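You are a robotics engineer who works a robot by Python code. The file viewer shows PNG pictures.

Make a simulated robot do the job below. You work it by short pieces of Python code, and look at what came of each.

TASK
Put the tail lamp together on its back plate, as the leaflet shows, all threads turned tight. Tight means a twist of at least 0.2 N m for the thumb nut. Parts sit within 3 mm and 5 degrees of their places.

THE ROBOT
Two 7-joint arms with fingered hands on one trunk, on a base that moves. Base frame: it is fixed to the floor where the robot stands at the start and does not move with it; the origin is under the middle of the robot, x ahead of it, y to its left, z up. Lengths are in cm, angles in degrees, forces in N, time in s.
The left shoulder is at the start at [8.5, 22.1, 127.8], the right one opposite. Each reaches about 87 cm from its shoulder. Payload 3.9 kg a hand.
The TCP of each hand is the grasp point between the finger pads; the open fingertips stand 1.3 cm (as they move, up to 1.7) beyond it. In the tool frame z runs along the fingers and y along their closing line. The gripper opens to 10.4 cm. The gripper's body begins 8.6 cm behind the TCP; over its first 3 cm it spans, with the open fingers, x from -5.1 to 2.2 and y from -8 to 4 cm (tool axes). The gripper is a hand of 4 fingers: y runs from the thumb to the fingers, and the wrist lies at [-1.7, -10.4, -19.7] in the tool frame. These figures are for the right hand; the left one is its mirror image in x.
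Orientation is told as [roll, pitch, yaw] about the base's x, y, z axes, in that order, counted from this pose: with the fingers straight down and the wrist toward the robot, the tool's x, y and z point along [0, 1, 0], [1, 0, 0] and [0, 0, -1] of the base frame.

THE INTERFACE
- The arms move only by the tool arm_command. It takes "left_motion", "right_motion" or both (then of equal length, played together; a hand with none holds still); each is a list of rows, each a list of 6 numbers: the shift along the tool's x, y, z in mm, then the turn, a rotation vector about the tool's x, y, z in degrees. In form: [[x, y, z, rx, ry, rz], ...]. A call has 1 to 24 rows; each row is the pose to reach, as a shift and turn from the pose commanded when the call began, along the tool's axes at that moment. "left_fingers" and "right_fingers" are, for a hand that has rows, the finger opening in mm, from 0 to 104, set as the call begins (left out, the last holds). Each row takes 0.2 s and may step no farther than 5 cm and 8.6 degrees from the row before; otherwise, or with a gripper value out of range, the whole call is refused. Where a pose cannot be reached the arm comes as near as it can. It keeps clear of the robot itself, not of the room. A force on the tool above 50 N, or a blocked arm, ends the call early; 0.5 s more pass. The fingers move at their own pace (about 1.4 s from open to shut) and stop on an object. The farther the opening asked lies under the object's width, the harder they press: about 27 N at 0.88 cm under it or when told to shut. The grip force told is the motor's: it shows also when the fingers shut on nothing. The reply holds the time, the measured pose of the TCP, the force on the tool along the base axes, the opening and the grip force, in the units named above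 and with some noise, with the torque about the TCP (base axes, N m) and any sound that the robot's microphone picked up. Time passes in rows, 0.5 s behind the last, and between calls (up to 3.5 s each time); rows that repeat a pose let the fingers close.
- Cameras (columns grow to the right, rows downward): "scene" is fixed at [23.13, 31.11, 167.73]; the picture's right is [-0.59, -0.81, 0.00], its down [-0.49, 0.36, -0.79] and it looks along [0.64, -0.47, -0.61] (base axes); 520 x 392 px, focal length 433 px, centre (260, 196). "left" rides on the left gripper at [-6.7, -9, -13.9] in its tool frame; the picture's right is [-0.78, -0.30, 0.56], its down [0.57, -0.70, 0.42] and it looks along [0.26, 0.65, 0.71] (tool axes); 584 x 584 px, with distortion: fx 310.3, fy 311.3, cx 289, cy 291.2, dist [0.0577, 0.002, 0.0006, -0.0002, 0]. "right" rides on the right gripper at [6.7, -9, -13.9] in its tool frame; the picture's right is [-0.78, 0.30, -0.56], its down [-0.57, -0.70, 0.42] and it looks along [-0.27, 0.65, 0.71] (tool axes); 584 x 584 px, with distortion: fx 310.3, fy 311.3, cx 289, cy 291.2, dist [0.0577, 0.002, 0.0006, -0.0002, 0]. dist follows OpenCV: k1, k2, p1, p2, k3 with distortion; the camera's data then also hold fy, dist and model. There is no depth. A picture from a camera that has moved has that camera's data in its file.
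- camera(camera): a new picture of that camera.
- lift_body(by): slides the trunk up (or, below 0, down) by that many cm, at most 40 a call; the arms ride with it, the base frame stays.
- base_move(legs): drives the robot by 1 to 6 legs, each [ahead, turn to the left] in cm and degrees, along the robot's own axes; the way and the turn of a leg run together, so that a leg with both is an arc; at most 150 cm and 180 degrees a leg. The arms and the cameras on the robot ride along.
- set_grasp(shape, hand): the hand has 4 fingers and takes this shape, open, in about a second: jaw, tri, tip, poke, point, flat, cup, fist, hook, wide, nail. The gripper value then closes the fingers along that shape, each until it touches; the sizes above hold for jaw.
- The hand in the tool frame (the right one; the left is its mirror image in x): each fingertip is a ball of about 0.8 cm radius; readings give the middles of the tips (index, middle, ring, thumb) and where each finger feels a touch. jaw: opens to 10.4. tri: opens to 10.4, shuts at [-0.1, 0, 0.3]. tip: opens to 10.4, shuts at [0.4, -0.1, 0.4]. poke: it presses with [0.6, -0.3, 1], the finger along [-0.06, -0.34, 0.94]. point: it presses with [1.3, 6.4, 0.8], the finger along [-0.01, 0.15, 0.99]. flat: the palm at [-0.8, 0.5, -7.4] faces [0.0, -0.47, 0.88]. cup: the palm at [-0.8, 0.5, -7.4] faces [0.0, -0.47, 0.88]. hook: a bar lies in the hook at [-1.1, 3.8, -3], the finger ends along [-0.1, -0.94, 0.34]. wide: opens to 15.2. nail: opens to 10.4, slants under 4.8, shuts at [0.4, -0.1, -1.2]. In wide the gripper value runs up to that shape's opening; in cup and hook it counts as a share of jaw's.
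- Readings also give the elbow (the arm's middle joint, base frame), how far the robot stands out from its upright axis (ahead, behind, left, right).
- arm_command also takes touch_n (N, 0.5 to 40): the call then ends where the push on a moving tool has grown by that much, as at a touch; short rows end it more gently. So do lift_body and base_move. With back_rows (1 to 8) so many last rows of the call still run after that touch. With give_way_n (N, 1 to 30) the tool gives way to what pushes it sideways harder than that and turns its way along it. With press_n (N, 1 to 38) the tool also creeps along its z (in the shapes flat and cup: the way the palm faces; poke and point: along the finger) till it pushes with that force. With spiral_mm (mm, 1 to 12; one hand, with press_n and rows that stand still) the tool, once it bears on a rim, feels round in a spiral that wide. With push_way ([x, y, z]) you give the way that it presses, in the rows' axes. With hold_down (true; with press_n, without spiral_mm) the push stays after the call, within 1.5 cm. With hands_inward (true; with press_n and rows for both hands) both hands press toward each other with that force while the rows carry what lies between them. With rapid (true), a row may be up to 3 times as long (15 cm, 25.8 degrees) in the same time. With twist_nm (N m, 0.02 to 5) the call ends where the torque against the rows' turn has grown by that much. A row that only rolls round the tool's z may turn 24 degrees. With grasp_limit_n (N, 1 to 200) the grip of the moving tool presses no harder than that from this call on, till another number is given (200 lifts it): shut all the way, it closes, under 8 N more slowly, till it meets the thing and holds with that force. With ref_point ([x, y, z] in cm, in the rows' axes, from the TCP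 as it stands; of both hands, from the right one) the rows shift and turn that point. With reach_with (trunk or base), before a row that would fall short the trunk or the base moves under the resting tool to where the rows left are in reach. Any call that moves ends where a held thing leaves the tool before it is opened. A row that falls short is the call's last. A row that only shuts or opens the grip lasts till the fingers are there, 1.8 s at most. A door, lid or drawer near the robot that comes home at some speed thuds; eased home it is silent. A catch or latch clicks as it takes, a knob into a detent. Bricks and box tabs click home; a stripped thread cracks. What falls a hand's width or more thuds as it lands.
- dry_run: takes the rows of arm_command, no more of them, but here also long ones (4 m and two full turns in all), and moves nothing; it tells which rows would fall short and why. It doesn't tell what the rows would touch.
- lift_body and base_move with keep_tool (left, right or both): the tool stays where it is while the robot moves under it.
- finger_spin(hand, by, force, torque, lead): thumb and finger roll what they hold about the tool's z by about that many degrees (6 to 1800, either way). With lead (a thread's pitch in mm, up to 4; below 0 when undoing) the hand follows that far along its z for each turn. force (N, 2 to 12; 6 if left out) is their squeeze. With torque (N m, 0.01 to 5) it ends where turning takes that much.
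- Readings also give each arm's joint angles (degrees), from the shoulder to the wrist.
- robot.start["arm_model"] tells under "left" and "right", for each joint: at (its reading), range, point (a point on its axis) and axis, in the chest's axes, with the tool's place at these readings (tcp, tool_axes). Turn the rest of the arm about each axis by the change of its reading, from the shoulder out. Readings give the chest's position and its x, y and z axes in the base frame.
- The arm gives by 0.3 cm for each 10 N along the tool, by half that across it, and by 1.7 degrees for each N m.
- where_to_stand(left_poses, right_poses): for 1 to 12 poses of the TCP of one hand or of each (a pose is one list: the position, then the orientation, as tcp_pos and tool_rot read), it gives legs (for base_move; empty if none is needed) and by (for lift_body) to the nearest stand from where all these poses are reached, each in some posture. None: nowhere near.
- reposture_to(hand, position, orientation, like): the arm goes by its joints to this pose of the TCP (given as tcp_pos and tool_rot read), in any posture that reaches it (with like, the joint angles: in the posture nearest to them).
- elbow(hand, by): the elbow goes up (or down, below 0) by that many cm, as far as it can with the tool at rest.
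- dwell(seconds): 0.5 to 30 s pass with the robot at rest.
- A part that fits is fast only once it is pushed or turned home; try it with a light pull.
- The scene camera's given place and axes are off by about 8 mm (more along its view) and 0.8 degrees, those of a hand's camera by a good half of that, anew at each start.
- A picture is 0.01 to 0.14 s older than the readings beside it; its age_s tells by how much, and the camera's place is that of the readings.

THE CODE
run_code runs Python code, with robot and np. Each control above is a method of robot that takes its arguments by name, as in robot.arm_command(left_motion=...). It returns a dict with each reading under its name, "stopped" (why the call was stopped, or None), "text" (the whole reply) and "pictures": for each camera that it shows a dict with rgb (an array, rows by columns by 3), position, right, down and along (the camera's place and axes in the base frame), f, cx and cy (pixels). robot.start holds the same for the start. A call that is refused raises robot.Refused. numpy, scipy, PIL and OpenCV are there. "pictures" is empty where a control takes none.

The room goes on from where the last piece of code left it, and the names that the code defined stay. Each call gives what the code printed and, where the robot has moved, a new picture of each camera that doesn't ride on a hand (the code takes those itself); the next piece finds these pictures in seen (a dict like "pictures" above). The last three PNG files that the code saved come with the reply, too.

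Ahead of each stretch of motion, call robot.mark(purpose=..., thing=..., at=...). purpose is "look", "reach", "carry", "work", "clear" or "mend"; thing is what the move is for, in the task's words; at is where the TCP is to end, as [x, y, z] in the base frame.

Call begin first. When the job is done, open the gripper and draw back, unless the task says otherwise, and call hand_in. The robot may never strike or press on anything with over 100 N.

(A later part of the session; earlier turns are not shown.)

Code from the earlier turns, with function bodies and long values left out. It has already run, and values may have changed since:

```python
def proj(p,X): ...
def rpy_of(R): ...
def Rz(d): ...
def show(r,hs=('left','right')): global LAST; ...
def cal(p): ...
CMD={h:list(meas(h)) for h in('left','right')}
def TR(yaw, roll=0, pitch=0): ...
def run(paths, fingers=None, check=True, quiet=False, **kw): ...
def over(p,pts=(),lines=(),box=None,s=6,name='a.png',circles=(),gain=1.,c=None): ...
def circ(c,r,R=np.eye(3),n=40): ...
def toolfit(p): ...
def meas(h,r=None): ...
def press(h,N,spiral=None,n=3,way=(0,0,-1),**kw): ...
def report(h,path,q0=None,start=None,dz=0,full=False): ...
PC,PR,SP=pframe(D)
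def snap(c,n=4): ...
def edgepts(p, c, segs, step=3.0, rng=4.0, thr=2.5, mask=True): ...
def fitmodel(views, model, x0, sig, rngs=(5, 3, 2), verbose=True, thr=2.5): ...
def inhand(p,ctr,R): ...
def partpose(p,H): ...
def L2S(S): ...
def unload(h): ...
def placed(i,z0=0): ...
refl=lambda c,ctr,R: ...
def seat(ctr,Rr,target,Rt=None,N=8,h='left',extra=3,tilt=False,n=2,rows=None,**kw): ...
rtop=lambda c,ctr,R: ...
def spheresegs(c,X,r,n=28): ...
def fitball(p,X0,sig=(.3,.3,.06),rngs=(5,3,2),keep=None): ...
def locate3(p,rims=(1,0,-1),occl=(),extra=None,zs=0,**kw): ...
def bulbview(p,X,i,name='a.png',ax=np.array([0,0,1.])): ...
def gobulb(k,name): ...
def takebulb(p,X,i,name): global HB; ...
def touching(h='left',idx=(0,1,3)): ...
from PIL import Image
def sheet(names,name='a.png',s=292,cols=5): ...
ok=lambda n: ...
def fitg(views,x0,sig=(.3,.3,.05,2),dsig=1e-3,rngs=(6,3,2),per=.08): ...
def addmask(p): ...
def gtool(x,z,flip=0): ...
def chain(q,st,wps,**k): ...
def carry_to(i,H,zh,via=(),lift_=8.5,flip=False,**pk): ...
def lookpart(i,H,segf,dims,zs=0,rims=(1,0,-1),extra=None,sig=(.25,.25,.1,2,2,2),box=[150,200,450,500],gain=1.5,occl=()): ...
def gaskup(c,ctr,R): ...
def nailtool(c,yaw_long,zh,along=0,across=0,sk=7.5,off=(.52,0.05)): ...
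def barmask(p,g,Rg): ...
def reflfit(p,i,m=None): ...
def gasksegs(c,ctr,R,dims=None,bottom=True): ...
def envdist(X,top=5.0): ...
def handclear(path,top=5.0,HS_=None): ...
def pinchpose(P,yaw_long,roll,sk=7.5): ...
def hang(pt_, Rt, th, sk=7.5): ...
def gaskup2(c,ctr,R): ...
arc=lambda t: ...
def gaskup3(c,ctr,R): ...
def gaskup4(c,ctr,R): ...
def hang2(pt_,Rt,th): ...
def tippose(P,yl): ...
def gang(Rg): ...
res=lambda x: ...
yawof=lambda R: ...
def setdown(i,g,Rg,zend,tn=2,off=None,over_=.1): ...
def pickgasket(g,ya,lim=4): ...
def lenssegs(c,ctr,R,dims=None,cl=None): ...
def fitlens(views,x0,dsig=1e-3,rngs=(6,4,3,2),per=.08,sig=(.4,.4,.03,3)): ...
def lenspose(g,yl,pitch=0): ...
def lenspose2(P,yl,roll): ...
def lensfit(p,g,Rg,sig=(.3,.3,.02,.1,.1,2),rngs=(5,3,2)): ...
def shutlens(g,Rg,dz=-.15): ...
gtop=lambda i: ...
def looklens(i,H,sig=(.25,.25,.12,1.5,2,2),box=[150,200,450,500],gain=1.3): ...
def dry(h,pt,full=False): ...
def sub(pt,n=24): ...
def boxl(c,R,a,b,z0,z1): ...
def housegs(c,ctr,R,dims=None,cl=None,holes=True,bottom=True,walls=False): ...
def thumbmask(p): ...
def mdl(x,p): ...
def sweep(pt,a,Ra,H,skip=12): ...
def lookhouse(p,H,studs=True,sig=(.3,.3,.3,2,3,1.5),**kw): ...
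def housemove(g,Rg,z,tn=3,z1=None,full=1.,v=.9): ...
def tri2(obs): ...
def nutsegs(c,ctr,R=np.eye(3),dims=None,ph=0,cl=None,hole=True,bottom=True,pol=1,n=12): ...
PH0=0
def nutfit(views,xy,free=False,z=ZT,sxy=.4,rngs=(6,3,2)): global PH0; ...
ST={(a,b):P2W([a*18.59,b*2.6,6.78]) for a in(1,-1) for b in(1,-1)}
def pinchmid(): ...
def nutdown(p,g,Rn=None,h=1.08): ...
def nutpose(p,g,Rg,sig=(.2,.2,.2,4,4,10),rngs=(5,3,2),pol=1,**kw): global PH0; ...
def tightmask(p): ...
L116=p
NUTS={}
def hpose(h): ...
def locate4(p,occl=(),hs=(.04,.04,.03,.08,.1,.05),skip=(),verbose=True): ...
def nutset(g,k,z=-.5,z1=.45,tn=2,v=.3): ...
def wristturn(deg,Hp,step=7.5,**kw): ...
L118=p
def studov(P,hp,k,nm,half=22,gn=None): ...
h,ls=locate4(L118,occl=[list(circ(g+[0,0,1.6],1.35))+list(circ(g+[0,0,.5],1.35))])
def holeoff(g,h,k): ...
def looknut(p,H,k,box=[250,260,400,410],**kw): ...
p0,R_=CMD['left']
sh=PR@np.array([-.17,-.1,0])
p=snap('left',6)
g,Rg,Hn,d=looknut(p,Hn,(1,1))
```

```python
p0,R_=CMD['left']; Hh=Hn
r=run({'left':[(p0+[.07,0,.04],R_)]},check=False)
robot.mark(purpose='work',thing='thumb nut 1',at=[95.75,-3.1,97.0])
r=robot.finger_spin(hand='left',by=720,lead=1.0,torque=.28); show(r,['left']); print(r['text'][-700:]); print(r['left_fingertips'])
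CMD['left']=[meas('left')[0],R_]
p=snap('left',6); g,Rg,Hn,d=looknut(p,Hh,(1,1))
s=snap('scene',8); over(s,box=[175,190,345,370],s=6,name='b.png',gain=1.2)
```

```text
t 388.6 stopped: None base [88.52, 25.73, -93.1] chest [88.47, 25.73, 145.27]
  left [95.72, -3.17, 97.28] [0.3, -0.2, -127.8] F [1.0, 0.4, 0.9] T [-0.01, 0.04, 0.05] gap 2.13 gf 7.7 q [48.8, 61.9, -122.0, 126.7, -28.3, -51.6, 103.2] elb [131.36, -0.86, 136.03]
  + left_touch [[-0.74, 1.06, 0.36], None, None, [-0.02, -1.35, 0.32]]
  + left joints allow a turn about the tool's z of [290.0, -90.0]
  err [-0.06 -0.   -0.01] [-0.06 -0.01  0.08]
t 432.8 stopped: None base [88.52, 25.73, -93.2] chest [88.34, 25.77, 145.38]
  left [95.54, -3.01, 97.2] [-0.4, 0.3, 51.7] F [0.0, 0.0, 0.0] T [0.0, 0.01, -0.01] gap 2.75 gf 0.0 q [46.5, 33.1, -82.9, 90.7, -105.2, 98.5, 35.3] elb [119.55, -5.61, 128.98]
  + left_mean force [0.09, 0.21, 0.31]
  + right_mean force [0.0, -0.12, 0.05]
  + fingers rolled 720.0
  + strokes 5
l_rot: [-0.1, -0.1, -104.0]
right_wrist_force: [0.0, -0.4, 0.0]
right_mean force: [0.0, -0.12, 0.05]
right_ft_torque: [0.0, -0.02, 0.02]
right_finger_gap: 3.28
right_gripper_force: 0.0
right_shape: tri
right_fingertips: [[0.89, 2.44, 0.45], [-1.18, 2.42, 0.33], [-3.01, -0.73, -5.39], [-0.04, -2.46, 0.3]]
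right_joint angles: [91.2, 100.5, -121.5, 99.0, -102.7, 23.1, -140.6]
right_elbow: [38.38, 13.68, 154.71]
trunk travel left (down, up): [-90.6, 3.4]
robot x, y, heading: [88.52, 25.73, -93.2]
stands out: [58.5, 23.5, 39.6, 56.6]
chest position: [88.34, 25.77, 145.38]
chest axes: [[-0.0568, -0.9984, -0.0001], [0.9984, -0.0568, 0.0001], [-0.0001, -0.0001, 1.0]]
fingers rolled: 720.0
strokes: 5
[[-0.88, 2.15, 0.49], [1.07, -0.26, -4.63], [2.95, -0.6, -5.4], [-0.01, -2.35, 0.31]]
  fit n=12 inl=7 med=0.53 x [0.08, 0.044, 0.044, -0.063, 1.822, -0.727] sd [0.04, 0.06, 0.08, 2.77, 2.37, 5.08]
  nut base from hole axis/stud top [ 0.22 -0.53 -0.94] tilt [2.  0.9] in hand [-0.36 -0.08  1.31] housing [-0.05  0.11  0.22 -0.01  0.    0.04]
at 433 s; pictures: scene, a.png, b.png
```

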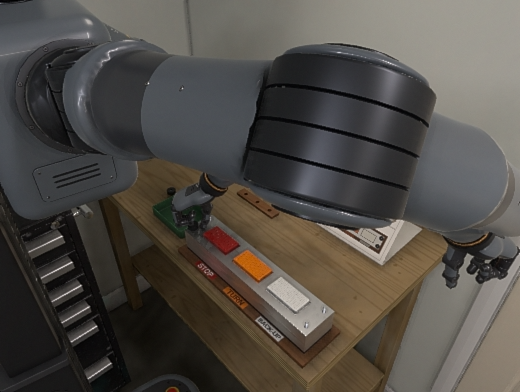

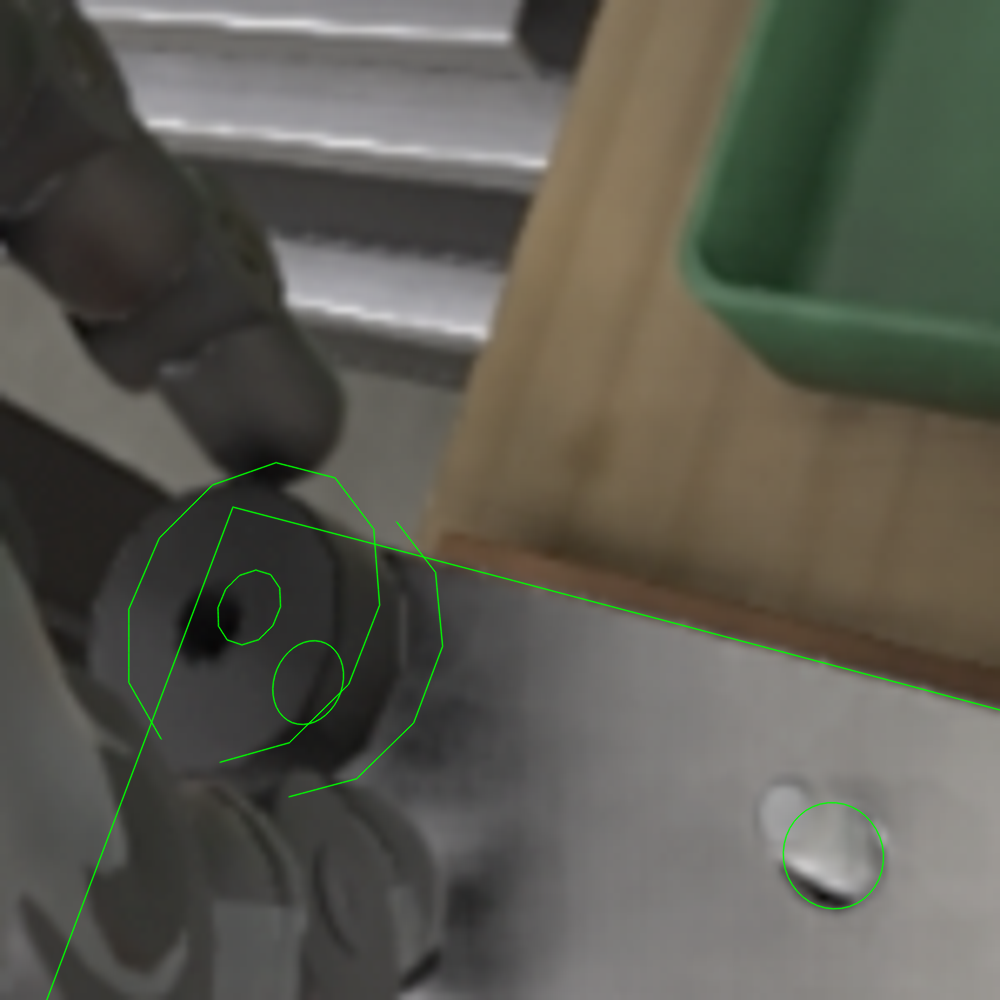

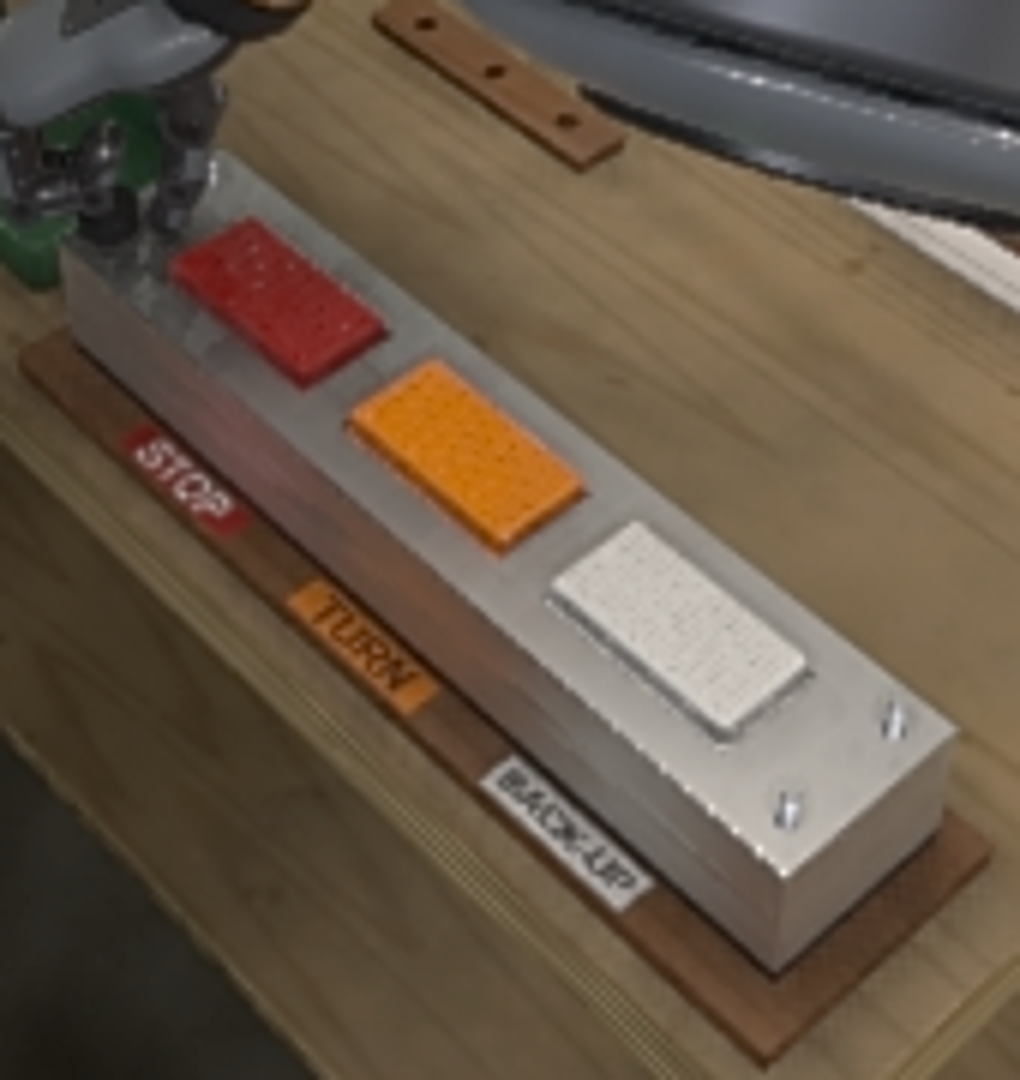

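```python
CMD['left']=list(meas('left')); L119=p; print(r['text'][:520])
def onstud(p,k,z0,ph=None,box=[230,260,400,410],name='a.png'):
    # nut on its stud: fit its height (and small offsets) against the housing
    global PH0
    g0=ST[k]+[0,0,z0]; h,ls=locate4(p,occl=[list(circ(g0+[0,0,1.6],1.5))+list(circ(g0+[0,0,.5],1.5))],skip=list(ST),verbose=False)
    g_,R_=hpose(h); top=g_+R_@[k[0]*18.6,k[1]*2.6,5.375]; g0=np.r_[top[:2],top[2]+1.18+z0]; best=None
    for ph in(0,10,20):
        m=p['mask']; p['mask']=tightmask(p); PH0=0; Rg=Rz(ph); c=cal(p); cl=Rg.T@(c['position']-g0)
        mdl=lambda x,p:(c,[s[:2] if i<99 else s for i,s in enumerate(nutsegs(c,g0+x[:3],Rz(ph+x[3]),cl=cl))])
        x,sd=fitmodel([p],mdl,np.zeros(4),[.04,.04,.3,8],rngs=(5,3,2),verbose=False,thr=1.5); S=mdl(x,p)[1]; e=edgepts(p,c,S,rng=2,thr=1.5); p['mask']=m
        sc=sum(np.exp(-(((proj(c,(S[q[0]][0]+q[1]*(S[q[0]][1]-S[q[0]][0]))[None])[0]-q[2])@q[3])/.35)**2) for q in e)
        if best is None or sc>best[0]: best=(sc,x,ph,S)
    sc,x,ph,S=best; g=g0+x[:3]; pt_,Rt=toolfit(p)
    print('  nut gap to housing %.2f'%(g[2]-top[2]),'off',x[:2].round(2),'phase %.0f'%((ph+x[3])%30),'score %.0f'%sc,'in tool',(Rt.T@(g-pt_)).round(2),'housing',h)
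    over(p,lines=ls+L2S(S),box=box,s=1000/(box[2]-box[0]),gain=1.5,name=name); return g,(ph+x[3])%30
g,ph=onstud(p,(1,1),-1.0)
over(p,box=[0,0,584,584],s=1.8,name='b.png')
```

```text
clock: 432.8
left_tcp_pos: [95.54, -3.01, 97.2]
left_tool_rot: [-0.4, 0.3, 51.7]
left_wrist_force: [0.0, 0.0, 0.0]
left_mean force: [0.09, 0.21, 0.31]
left_ft_torque: [0.0, 0.01, -0.01]
left_finger_gap: 2.75
left_gripper_force: 0.0
left_shape: tip
left_fingertips: [[-0.88, 2.15, 0.49], [1.07, -0.26, -4.63], [2.95, -0.6, -5.4], [-0.01, -2.35, 0.31]]
left_joint angles: [46.5, 33.1, -82.9, 90.7, -105.2, 98.5, 35.3]
left_elbow: [119.55, -5.61, 128.98]
right_tcp_pos: [41.52, -24.07, 114.27]
right_tool_rot: [-0.1, -0.1, 
  nut gap to housing 0.08 off [ 0.04 -0.02] phase 29 score 23 in tool [0.13 0.16 1.47] housing [-0.05  0.11  0.22 -0.01  0.    0.04]
at 433 s; pictures: a.png, b.png
```

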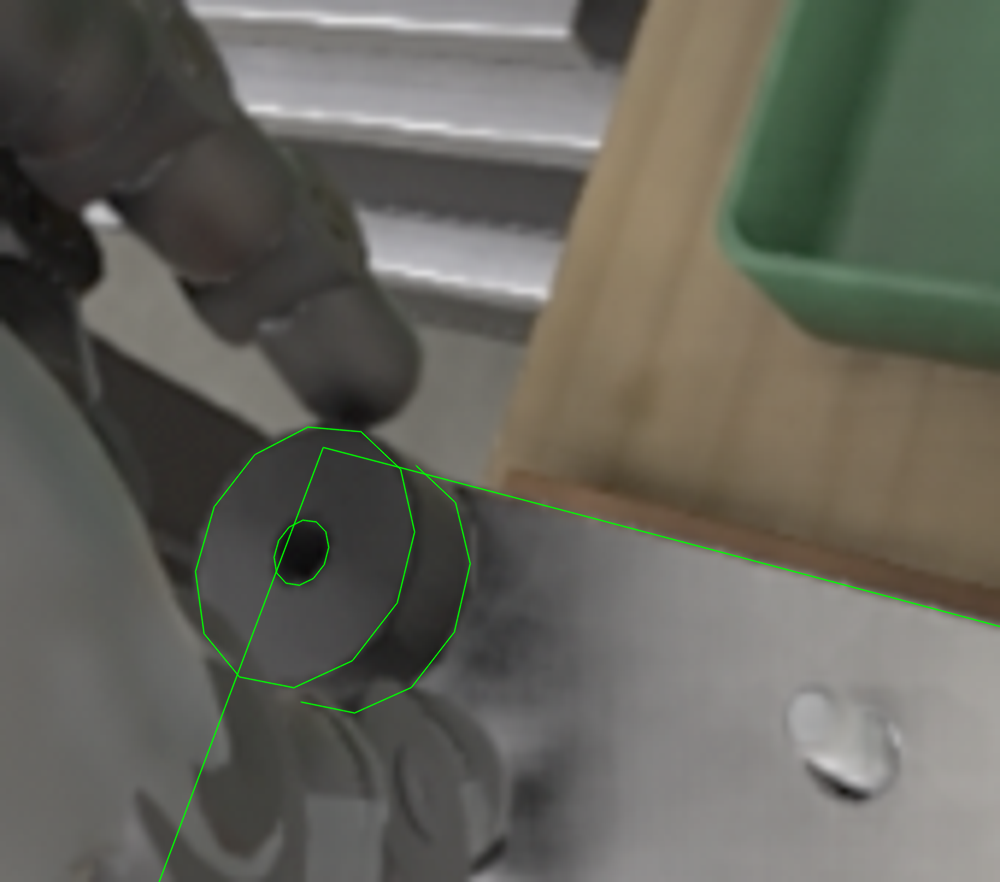

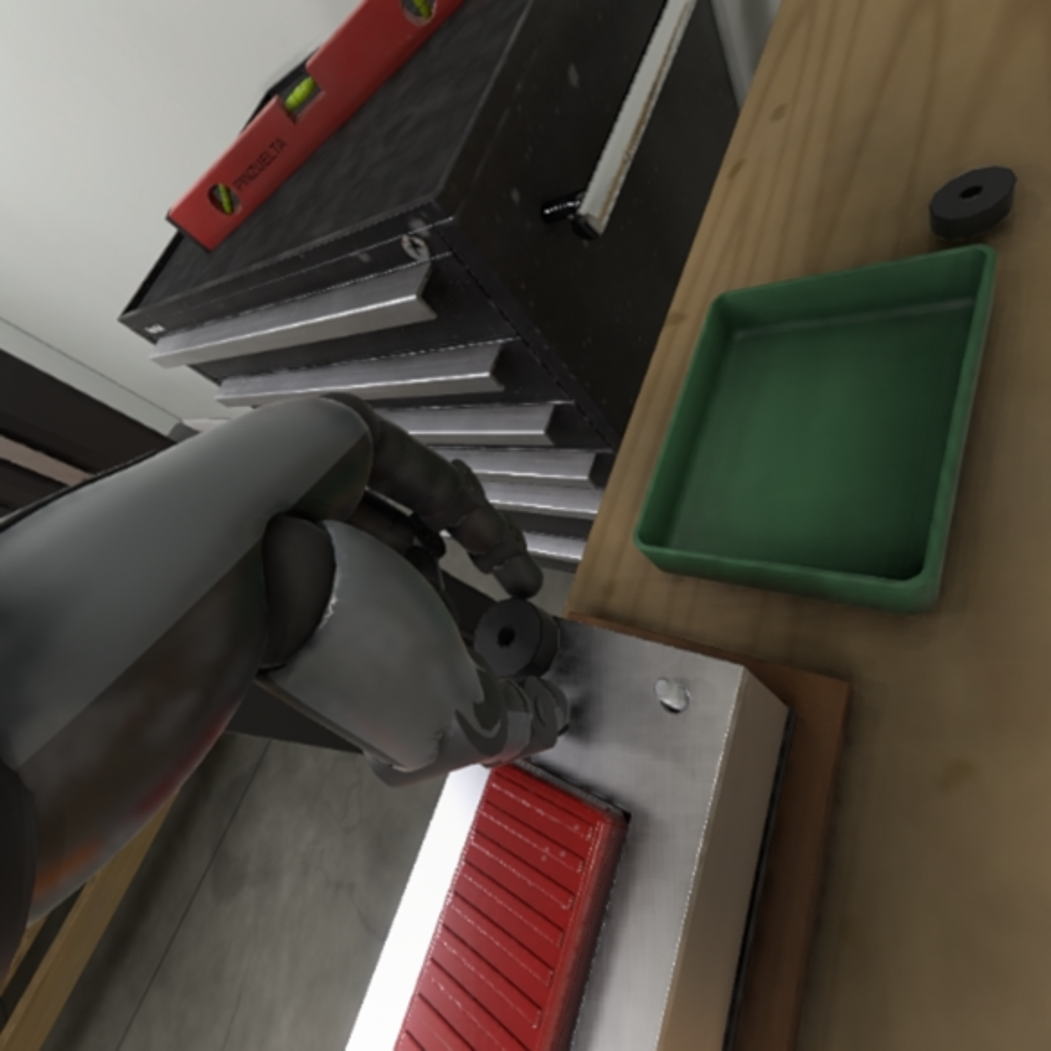

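```python
PM=np.array([-.42,-.1,0])
def axispose(ax,yaw,z,pm=PM): R_=TR(yaw); q_=np.r_[ax[:2],0]-R_@pm; q_[2]=z; return q_,R_
pt_,Rt=toolfit(p); p0,R0_=CMD['left']; AX=g+(p0-pt_)   # nut axis in the commanded frame
print(AX,p0)
def wind(ax,y0,y1,z0,z1,step=8.4,pm0=None):
    n=int(np.ceil(abs(y1-y0)/step)); out=[]
    for i in range(1,n+1):
        t=i/n; pm=PM if pm0 is None else pm0+(PM-pm0)*min(1,i/3); out.append(axispose(ax,y0+(y1-y0)*t,z0+(z1-z0)*t,pm))
    return out
pm0=R0_.T@(AX-p0); pm0[2]=0; y0=rpy_of(R0_)[2]-360
pt=wind(AX,y0,-75,p0[2],p0[2],pm0=pm0); print(len(pt)); report('left',pt,full=True)
for st_ in(12,20):
    try:
        pt=wind(AX,y0,-75,p0[2],p0[2],step=st_,pm0=pm0); dry('left',pt)
    except Exception as e: print(e)
```

```text
[95.59 -2.77 95.69] [95.59 -2.96 97.16]
28
left rows 28 link-axis dist {'chest': 25.9, 'studs': 20.6, 'bench': 23.3, 'leaf': 30.8} min elbow z 123.4 ikerr 38.4 margins [ 1  1 66  8  1 18  1] end q [ -65  -22  -35  135 -163   22  151] elb [ 96.  39. 130.]
[96. -3. 97.] [  44.   35.  -80.   90. -103.   97.   40.] 0.0 elb [120.  -5. 129.] wr [ 89. -11. 117.]
[95. -3. 97.] [  42.   36.  -78.   90. -101.   95.   45.] 0.0 elb [121.  -4. 128.] wr [ 90. -12. 117.]
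[95. -3. 97.] [ 40.  38. -76.  91. -99.  92.  50.] 0.0 elb [122.  -3. 128.] wr [ 91. -12. 117.]
[95. -3. 97.] [ 38.  39. -74.  91. -98.  89.  55.] 0.0 elb [123.  -2. 128.] wr [ 93. -13. 117.]
[95. -3. 97.] [ 36.  41. -72.  92. -96.  86.  59.] 0.0 elb [124.  -1. 128.] wr [ 94. -13. 117.]
[95. -3. 97.] [ 33.  43. -69.  93. -95.  83.  64.] 0.0 elb [125.  -0. 128.] wr [ 96. -13. 117.]
[95. -3. 97.] [ 31.  45. -67.  94. -94.  79.  69.] 0.0 elb [126.   1. 127.] wr [ 97. -13. 117.]
[95. -3. 97.] [ 28.  47. -65.  96. -94.  75.  74.] 0.0 elb [128.   2. 127.] wr [ 99. -13. 117.]
[95. -3. 97.] [ 25.  49. -63.  98. -93.  71.  79.] 0.0 elb [129.   3. 128.] wr [100. -12. 117.]
[95. -3. 97.] [ 23.  51. -62. 100. -93.  66.  85.] 0.0 elb [130.   5. 128.] wr [101. -12. 117.]
[95. -3. 97.] [ 20.  53. -60. 102. -94.  62.  90.] 0.0 elb [130.   6. 128.] wr [103. -11. 117.]
[95. -3. 97.] [ 17.  55. -58. 104. -95.  57.  96.] 0.0 elb [131.   7. 128.] wr [104. -10. 117.]
[95. -3. 97.] [ 14.  56. -57. 106. -97.  52. 103.] 0.0 elb [132.   8. 128.] wr [105.  -8. 117.]
[95. -3. 97.] [ 11.  58. -55. 108. -99.  47. 111.] 0.0 elb [133.  10. 129.] wr [105.  -7. 117.]
[95. -3. 97.] [   8.   59.  -54.  110. -103.   42.  119.] 0.0 elb [133.  11. 129.] wr [106.  -5. 117.]
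[96. -3. 97.] [   6.   60.  -52.  113. -109.   38.  130.] 0.0 elb [134.  12. 129.] wr [106.  -4. 117.]
[96. -3. 97.] [   2.   60.  -49.  115. -117.   36.  142.] 0.0 elb [134.  13. 129.] wr [106.  -2. 117.]
[96. -3. 97.] [  -3.   59.  -45.  118. -127.   36.  154.] 0.0 elb [134.  15. 129.] wr [106.  -1. 117.]
[96. -3. 97.] [  -9.   56.  -41.  120. -137.   38.  165.] 0.0 elb [133.  18. 128.] wr [106.   1. 117.]
[96. -3. 97.] [ -16.   51.  -34.  123. -145.   41.  171.] 0.1 elb [132.  21. 126.] wr [105.   2. 117.]
[96. -3. 97.] [ -26.   41.  -27.  125. -153.   44.  171.] 0.0 elb [128.  27. 124.] wr [104.   3. 117.]
[96. -3. 97.] [ -34.   31.  -22.  126. -161.   46.  171.] 0.0 elb [124.  31. 123.] wr [103.   4. 117.]
[96. -3. 97.] [ -41.   20.  -19.  128. -163.   46.  169.] 3.1 elb [118.  35. 123.] wr [102.   5. 117.]
[96. -3. 97.] [ -52.    1.  -16.  128. -163.   44.  156.] 5.6 elb [108.  39. 125.] wr [101.   6. 118.]
[96. -3. 97.] [ -65.  -22.  -17.  126. -163.   37.  133.] 4.4 elb [ 96.  39. 130.] wr [100.   7. 118.]
[96. -3. 97.] [ -65.  -22.  -20.  127. -163.   32.  140.] 11.1 elb [ 96.  39. 130.] wr [ 98.   6. 119.]
[96. -3. 97.] [ -65.  -22.  -26.  129. -163.   28.  146.] 20.8 elb [ 96.  39. 130.] wr [ 97.   5. 122.]
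[96. -3. 97.] [ -65.  -22.  -35.  136. -163.   23.  152.] 38.4 elb [ 96.  39. 130.] wr [ 95.   4. 128.]
left hand would fall short: row 16 (row 16: the arm would meet the robot's body; short by 0.1 cm and 7.0 degrees; another posture of the arm reaches the last pose; with reach_with the robot looks for a place from which the rows are in reach)
every row is in reach
at 433 s; pictures: scene
```

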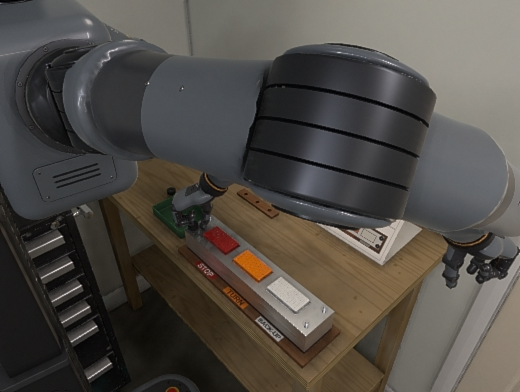

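```python
pz=axispose(AX,y0,p0[2]-.03)
r=run({'left':[pz,pz]},check=False)
r=robot.finger_spin(hand='left',by=540,lead=1.0,torque=.06); show(r,['left']); print(r['text'][-260:]); print(r['left_fingertips'])
CMD['left']=list(meas('left'))
p=snap('left',6); L120=p; g,ph=onstud(p,(1,1),-1.12)
s=snap('scene',8); over(s,box=[175,190,345,370],s=6,name='b.png',gain=1.2)
```

```text
t 433.4 stopped: None base [88.52, 25.73, -93.2] chest [88.33, 25.78, 145.38]
  left [95.23, -2.38, 97.05] [0.1, -0.2, 51.7] F [0.0, -0.9, -0.4] T [0.04, 0.01, -0.01] gap 2.75 gf 0.1 q [46.2, 32.8, -82.9, 90.7, -104.9, 98.6, 35.5] elb [119.2, -5.88, 128.74]
  + left joints allow a turn about the tool's z of [160.0, -180.0]
  err [-0.08  0.14 -0.  ] [ 0.15 -0.04  0.1 ]
t 471.9 stopped: None base [88.52, 25.73, -93.2] chest [88.34, 25.77, 145.38]
  left [95.47, -2.71, 97.08] [0.2, -0.1, 51.1] F [-0.2, -0.2, 0.8] T [0.01, 0.01, 0.01] gap 2.68 gf 0.0 q [54.0, 33.0, -91.6, 90.0, -97.7, 92.1, 35.6] elb [118.27, -7.55, 131.44]
  + left_mean force [0.17, 0.26, -0.04]
  + right_mean force [-0.07, 0.06, 0.05]
  + fingers rolled 540.0
  + strokes 5
: [-90.6, 3.4]
robot x, y, heading: [88.52, 25.73, -93.2]
stands out: [58.5, 23.5, 39.2, 56.6]
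chest position: [88.34, 25.77, 145.38]
chest axes: [[-0.0568, -0.9984, -0.0001], [0.9984, -0.0568, 0.0001], [-0.0001, -0.0001, 1.0]]
fingers rolled: 540.0
strokes: 5
[[-0.84, 2.17, 0.55], [1.07, -0.26, -4.63], [2.95, -0.6, -5.4], [-0.01, -2.35, 0.31]]
  nut gap to housing -0.06 off [ 0.05 -0.02] phase 11 score 25 in tool [0.03 0.09 1.51] housing [-0.06  0.12  0.22  0.01 -0.01  0.03]
at 472 s; pictures: scene, a.png, b.png
```

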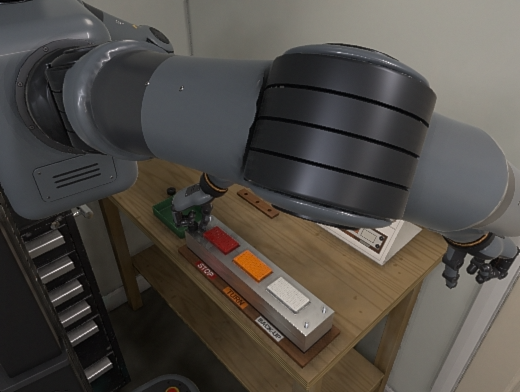

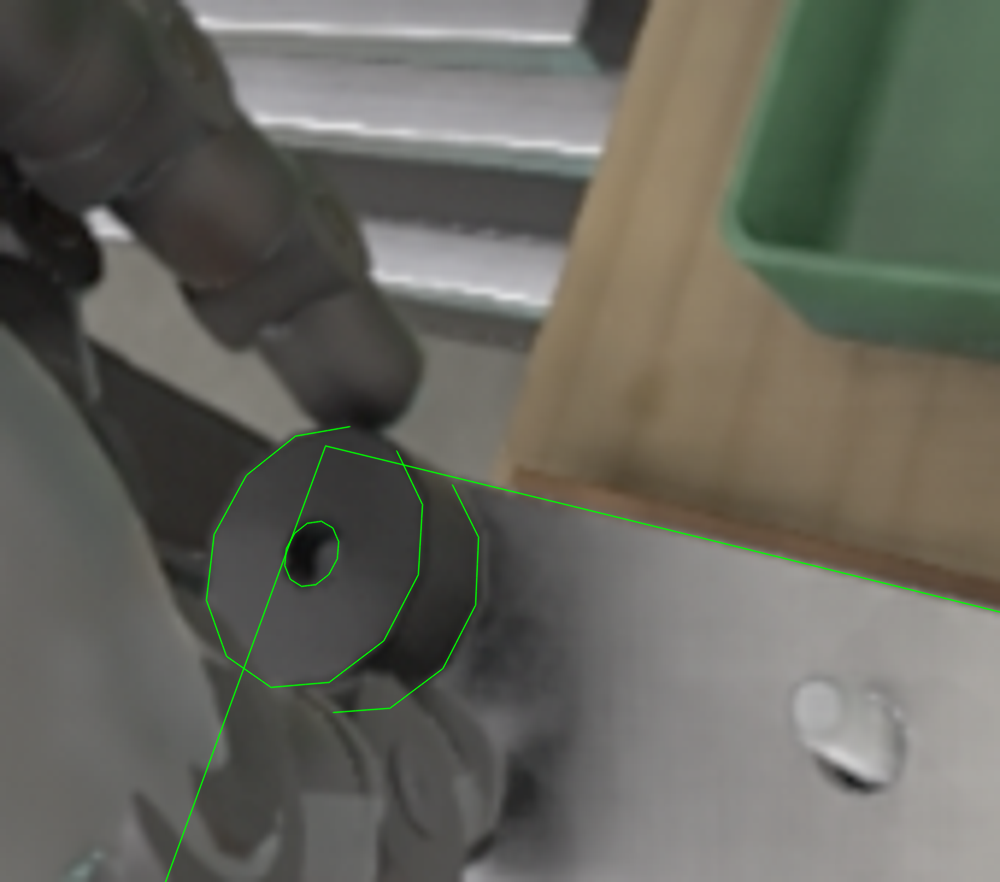

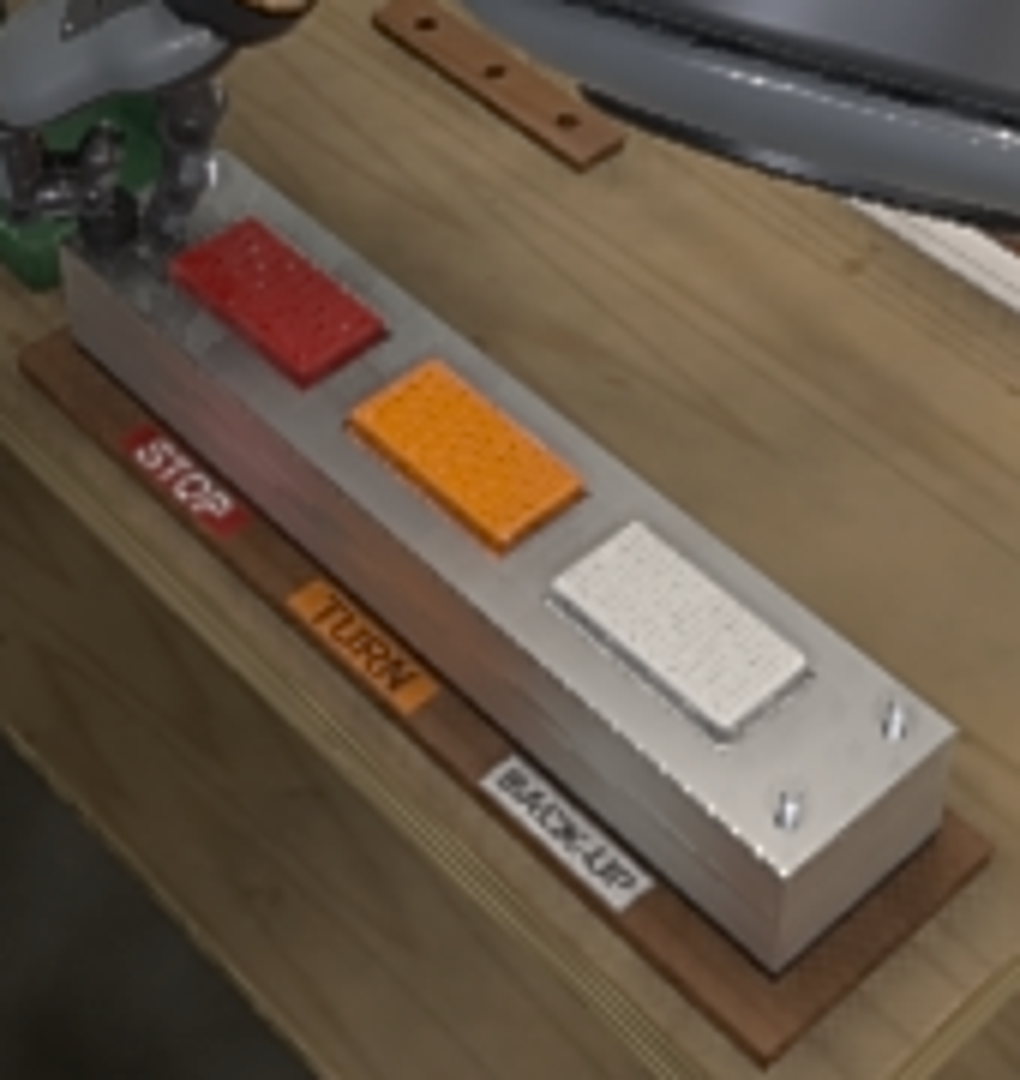

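```python
s0=s
r=robot.finger_spin(hand='left',by=400,lead=1.0,torque=.28); show(r,['left']); print(r['text'][-330:]); print(r['left_fingertips'])
CMD['left']=list(meas('left'))
p=snap('left',6); L121=p; g,ph=onstud(p,(1,1),-1.25)
s=snap('scene',8); over(s,box=[175,190,345,370],s=6,name='b.png',gain=1.2)
```

```text
t 500.0 stopped: None base [88.52, 25.73, -93.2] chest [88.33, 25.77, 145.38]
  left [95.42, -2.92, 96.93] [0.2, -0.3, 10.7] F [-0.2, 0.3, -0.4] T [0.02, 0.02, 0.02] gap 2.75 gf 0.1 q [65.1, 24.7, -104.5, 94.8, -107.1, 94.4, 15.5] elb [112.82, -10.2, 134.72]
  + left_mean force [0.38, 0.24, 0.13]
  + right_mean force [-0.03, -0.15, 0.02]
  + fingers rolled 400.0
  + strokes 4
40.6]
right_elbow: [38.38, 13.68, 154.71]
trunk travel left (down, up): [-90.6, 3.4]
robot x, y, heading: [88.52, 25.73, -93.2]
stands out: [58.5, 23.5, 33.7, 56.6]
chest position: [88.33, 25.77, 145.38]
chest axes: [[-0.0568, -0.9984, -0.0001], [0.9984, -0.0568, 0.0002], [-0.0002, -0.0001, 1.0]]
fingers rolled: 400.0
strokes: 4
[[-0.85, 1.96, 0.39], [1.07, -0.26, -4.63], [2.95, -0.6, -5.4], [-0.01, -2.15, 0.28]]
  nut gap to housing -0.03 off [ 0.07 -0.08] phase 20 score 19 in tool [0.07 0.07 1.42] housing [-0.05  0.12  0.22 -0.05 -0.3   0.04]
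at 500 s; pictures: scene, a.png, b.png
```

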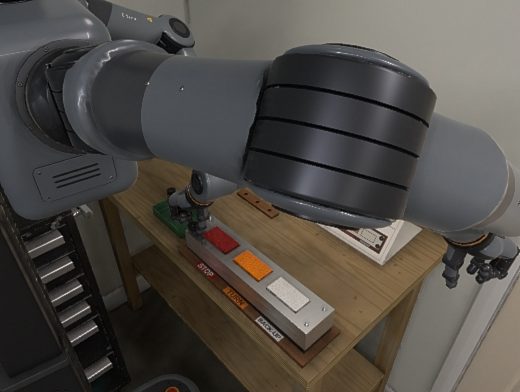

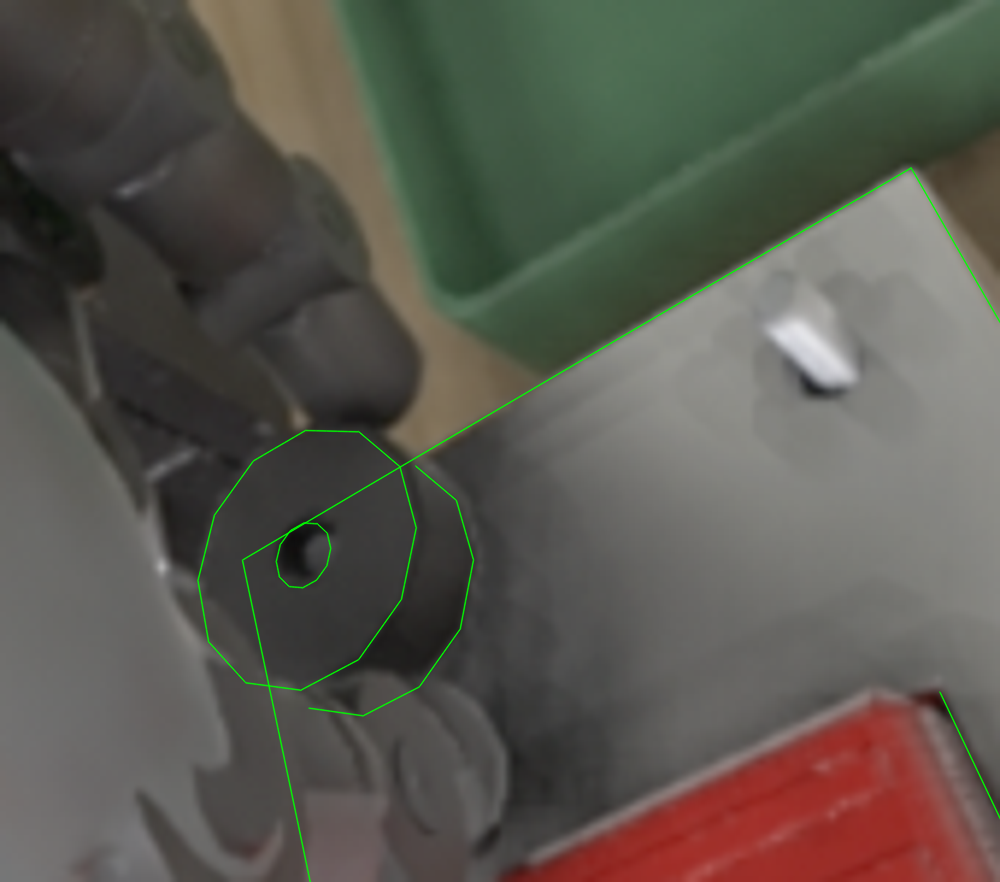

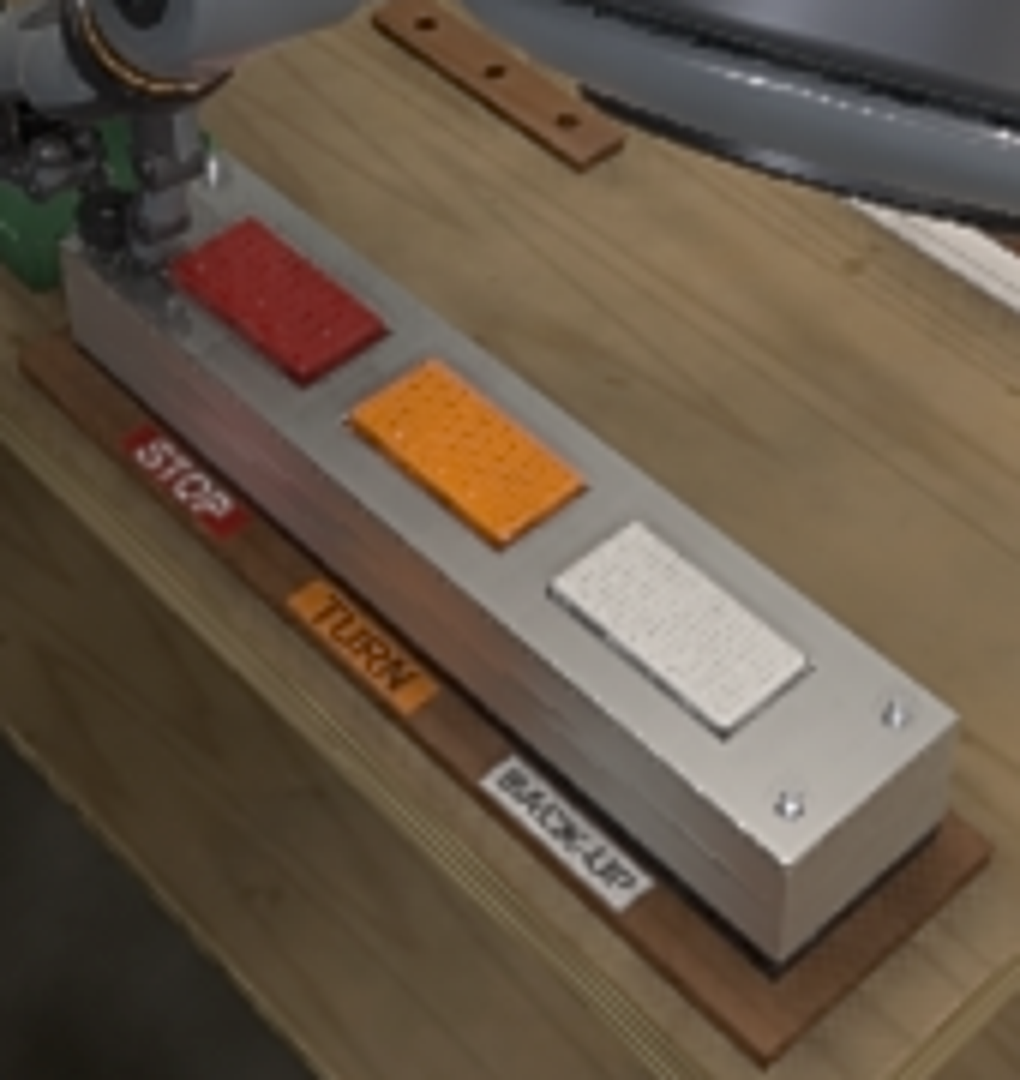

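```python
pt_,Rt=toolfit(p); p0,R0_=CMD['left']; AX=g+(p0-pt_); pm0=R0_.T@(AX-p0); pm0[2]=0; y0=rpy_of(R0_)[2]-360; print(AX,pm0,y0)
pt=wind(AX,y0,-100,p0[2],p0[2],pm0=pm0); print(len(pt)); report('left',pt,full=True)
```

```text
[95.64 -2.72 95.61] [0.07 0.07 0.  ] -349.3243000314592
30
left rows 30 link-axis dist {'chest': 25.9, 'studs': 20.5, 'bench': 23.2, 'leaf': 30.8} min elbow z 123.4 ikerr 5.5 margins [ 1  1 44 16  1 21  1] end q [ -65  -22  -16  125 -163   36  133] elb [ 96.  39. 130.]
[96. -3. 97.] [  63.   27. -103.   94. -105.   94.   20.] 0.0 elb [114. -10. 134.] wr [ 85.  -4. 117.]
[96. -2. 97.] [  62.   28. -101.   93. -102.   93.   25.] 0.0 elb [115. -10. 134.] wr [ 86.  -6. 117.]
[95. -2. 97.] [  60.   30.  -99.   92. -100.   92.   29.] 0.0 elb [116.  -9. 133.] wr [ 86.  -7. 117.]
[95. -2. 97.] [ 58.  31. -97.  91. -97.  91.  33.] 0.0 elb [117.  -9. 133.] wr [ 87.  -8. 117.]
[95. -2. 97.] [ 56.  33. -95.  91. -95.  89.  37.] 0.0 elb [118.  -8. 132.] wr [ 88. -10. 117.]
[95. -2. 97.] [ 55.  35. -93.  90. -93.  87.  42.] 0.0 elb [119.  -8. 132.] wr [ 89. -11. 117.]
[95. -2. 97.] [ 53.  37. -91.  90. -91.  85.  46.] 0.0 elb [120.  -7. 132.] wr [ 90. -12. 117.]
[95. -3. 97.] [ 51.  39. -90.  91. -89.  82.  51.] 0.0 elb [121.  -7. 132.] wr [ 91. -12. 117.]
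[95. -3. 97.] [ 49.  41. -88.  91. -87.  79.  55.] 0.0 elb [123.  -6. 132.] wr [ 93. -13. 117.]
[95. -3. 97.] [ 47.  44. -86.  92. -86.  76.  60.] 0.0 elb [124.  -5. 132.] wr [ 94. -13. 117.]
[95. -3. 97.] [ 45.  46. -85.  93. -85.  72.  64.] 0.0 elb [125.  -4. 131.] wr [ 96. -13. 117.]
[95. -3. 97.] [ 43.  48. -83.  95. -84.  68.  69.] 0.0 elb [126.  -3. 132.] wr [ 97. -13. 117.]
[95. -3. 97.] [ 41.  51. -82.  96. -83.  64.  74.] 0.0 elb [128.  -2. 132.] wr [ 99. -13. 117.]
[95. -3. 97.] [ 39.  53. -81.  98. -83.  60.  79.] 0.0 elb [129.  -1. 132.] wr [100. -12. 117.]
[95. -3. 97.] [ 37.  56. -79. 100. -83.  55.  84.] 0.0 elb [130.   0. 132.] wr [102. -11. 117.]
[95. -3. 97.] [ 34.  58. -79. 102. -83.  50.  90.] 0.0 elb [131.   1. 132.] wr [103. -11. 117.]
[95. -3. 97.] [ 32.  60. -78. 104. -84.  44.  96.] 0.0 elb [132.   2. 133.] wr [104.  -9. 117.]
[95. -3. 97.] [ 31.  62. -77. 106. -86.  39. 103.] 0.0 elb [133.   3. 133.] wr [105.  -8. 117.]
[95. -3. 97.] [ 29.  64. -77. 108. -90.  33. 112.] 0.0 elb [133.   4. 133.] wr [105.  -7. 117.]
[96. -3. 97.] [ 28.  66. -77. 111. -96.  28. 124.] 0.0 elb [134.   5. 134.] wr [106.  -5. 117.]
[96. -3. 97.] [  26.   67.  -76.  113. -105.   25.  139.] 0.0 elb [134.   5. 134.] wr [106.  -4. 117.]
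[96. -3. 97.] [  22.   67.  -71.  116. -118.   25.  156.] 0.0 elb [135.   7. 134.] wr [106.  -2. 117.]
[96. -3. 97.] [  15.   67.  -63.  119. -131.   28.  171.] 0.0 elb [135.   9. 132.] wr [106.  -1. 117.]
[96. -3. 97.] [  -3.   60.  -46.  121. -138.   35.  171.] 0.2 elb [134.  15. 129.] wr [106.   1. 117.]
[96. -3. 97.] [ -16.   51.  -34.  123. -146.   40.  171.] 0.1 elb [132.  22. 126.] wr [105.   2. 117.]
[96. -3. 97.] [ -26.   41.  -27.  124. -153.   44.  171.] 0.0 elb [128.  27. 124.] wr [104.   3. 117.]
[96. -3. 97.] [ -34.   31.  -22.  126. -161.   46.  171.] 0.0 elb [124.  31. 124.] wr [103.   5. 117.]
[96. -3. 97.] [ -41.   20.  -19.  127. -163.   46.  169.] 3.1 elb [118.  35. 123.] wr [102.   5. 117.]
[96. -3. 97.] [ -52.    1.  -16.  128. -163.   43.  156.] 5.5 elb [108.  39. 125.] wr [101.   6. 118.]
[96. -3. 97.] [ -65.  -22.  -17.  126. -163.   37.  133.] 4.1 elb [ 96.  39. 130.] wr [100.   7. 117.]
at 500 s; pictures: none, as the robot has not moved
```

```python
robot.mark(purpose='mend',thing='thumb nut 1',at=[95.3,-2.8,97.05])
pz=axispose(AX,y0,p0[2]+.03)
r=run({'left':[pz]},check=False)
pt=[pz]*2+wind(AX,y0,-177,pz[0][2],pz[0][2]+.05); print(len(pt))
r=run({'left':pt},{'left':0},grasp_limit_n=9)
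p=snap('left',6); g,ph=onstud(p,(1,1),-1.18)
s=snap('scene',8); over(s,box=[175,190,345,370],s=6,name='b.png',gain=1.2)
Image.fromarray(np.hstack([over(x_,box=[290,295,345,360],s=8,name=None)[0] for x_ in(s0,s)])).save('c.png')
```

```text
t 500.6 stopped: None base [88.52, 25.73, -93.2] chest [88.35, 25.79, 145.38]
  left [95.54, -2.52, 97.02] [-0.1, 0.0, 10.7] F [1.3, 0.0, -0.4] T [0.03, 0.01, 0.0] gap 2.78 gf 0.0 q [65.0, 24.9, -104.8, 96.1, -107.6, 94.2, 16.9] elb [113.15, -10.85, 134.18]
  + left joints allow a turn about the tool's z of [120.0, -220.0]
  err [-0.13 -0.04 -0.06] [-0.16  0.1   0.11]
23
t 505.8 stopped: None base [88.52, 25.73, -93.2] chest [88.32, 25.74, 145.39]
  left [95.45, -3.33, 97.01] [-0.1, -0.1, -177.0] F [-0.6, -1.6, -0.3] T [0.0, 0.04, -0.02] gap 2.03 gf 9.1 q [28.6, 66.6, -77.8, 112.0, -101.5, 25.2, 134.7] elb [134.06, 4.68, 134.31]
  + left_touch [[-0.71, 1.22, 0.44], None, None, [-0.18, -1.29, 0.28]]
  + left joints allow a turn about the tool's z of [290.0, -50.0]
  err [-0.09 -0.11 -0.01] [ 0.02 -0.   -0.01]
  nut gap to housing -0.13 off [-0.02  0.03] phase 3 score 24 in tool [-0.48 -0.05  1.56] housing [-0.07  0.02  0.25 -0.13 -0.05  0.09]
at 506 s; pictures: scene, a.png, b.png, c.png
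```

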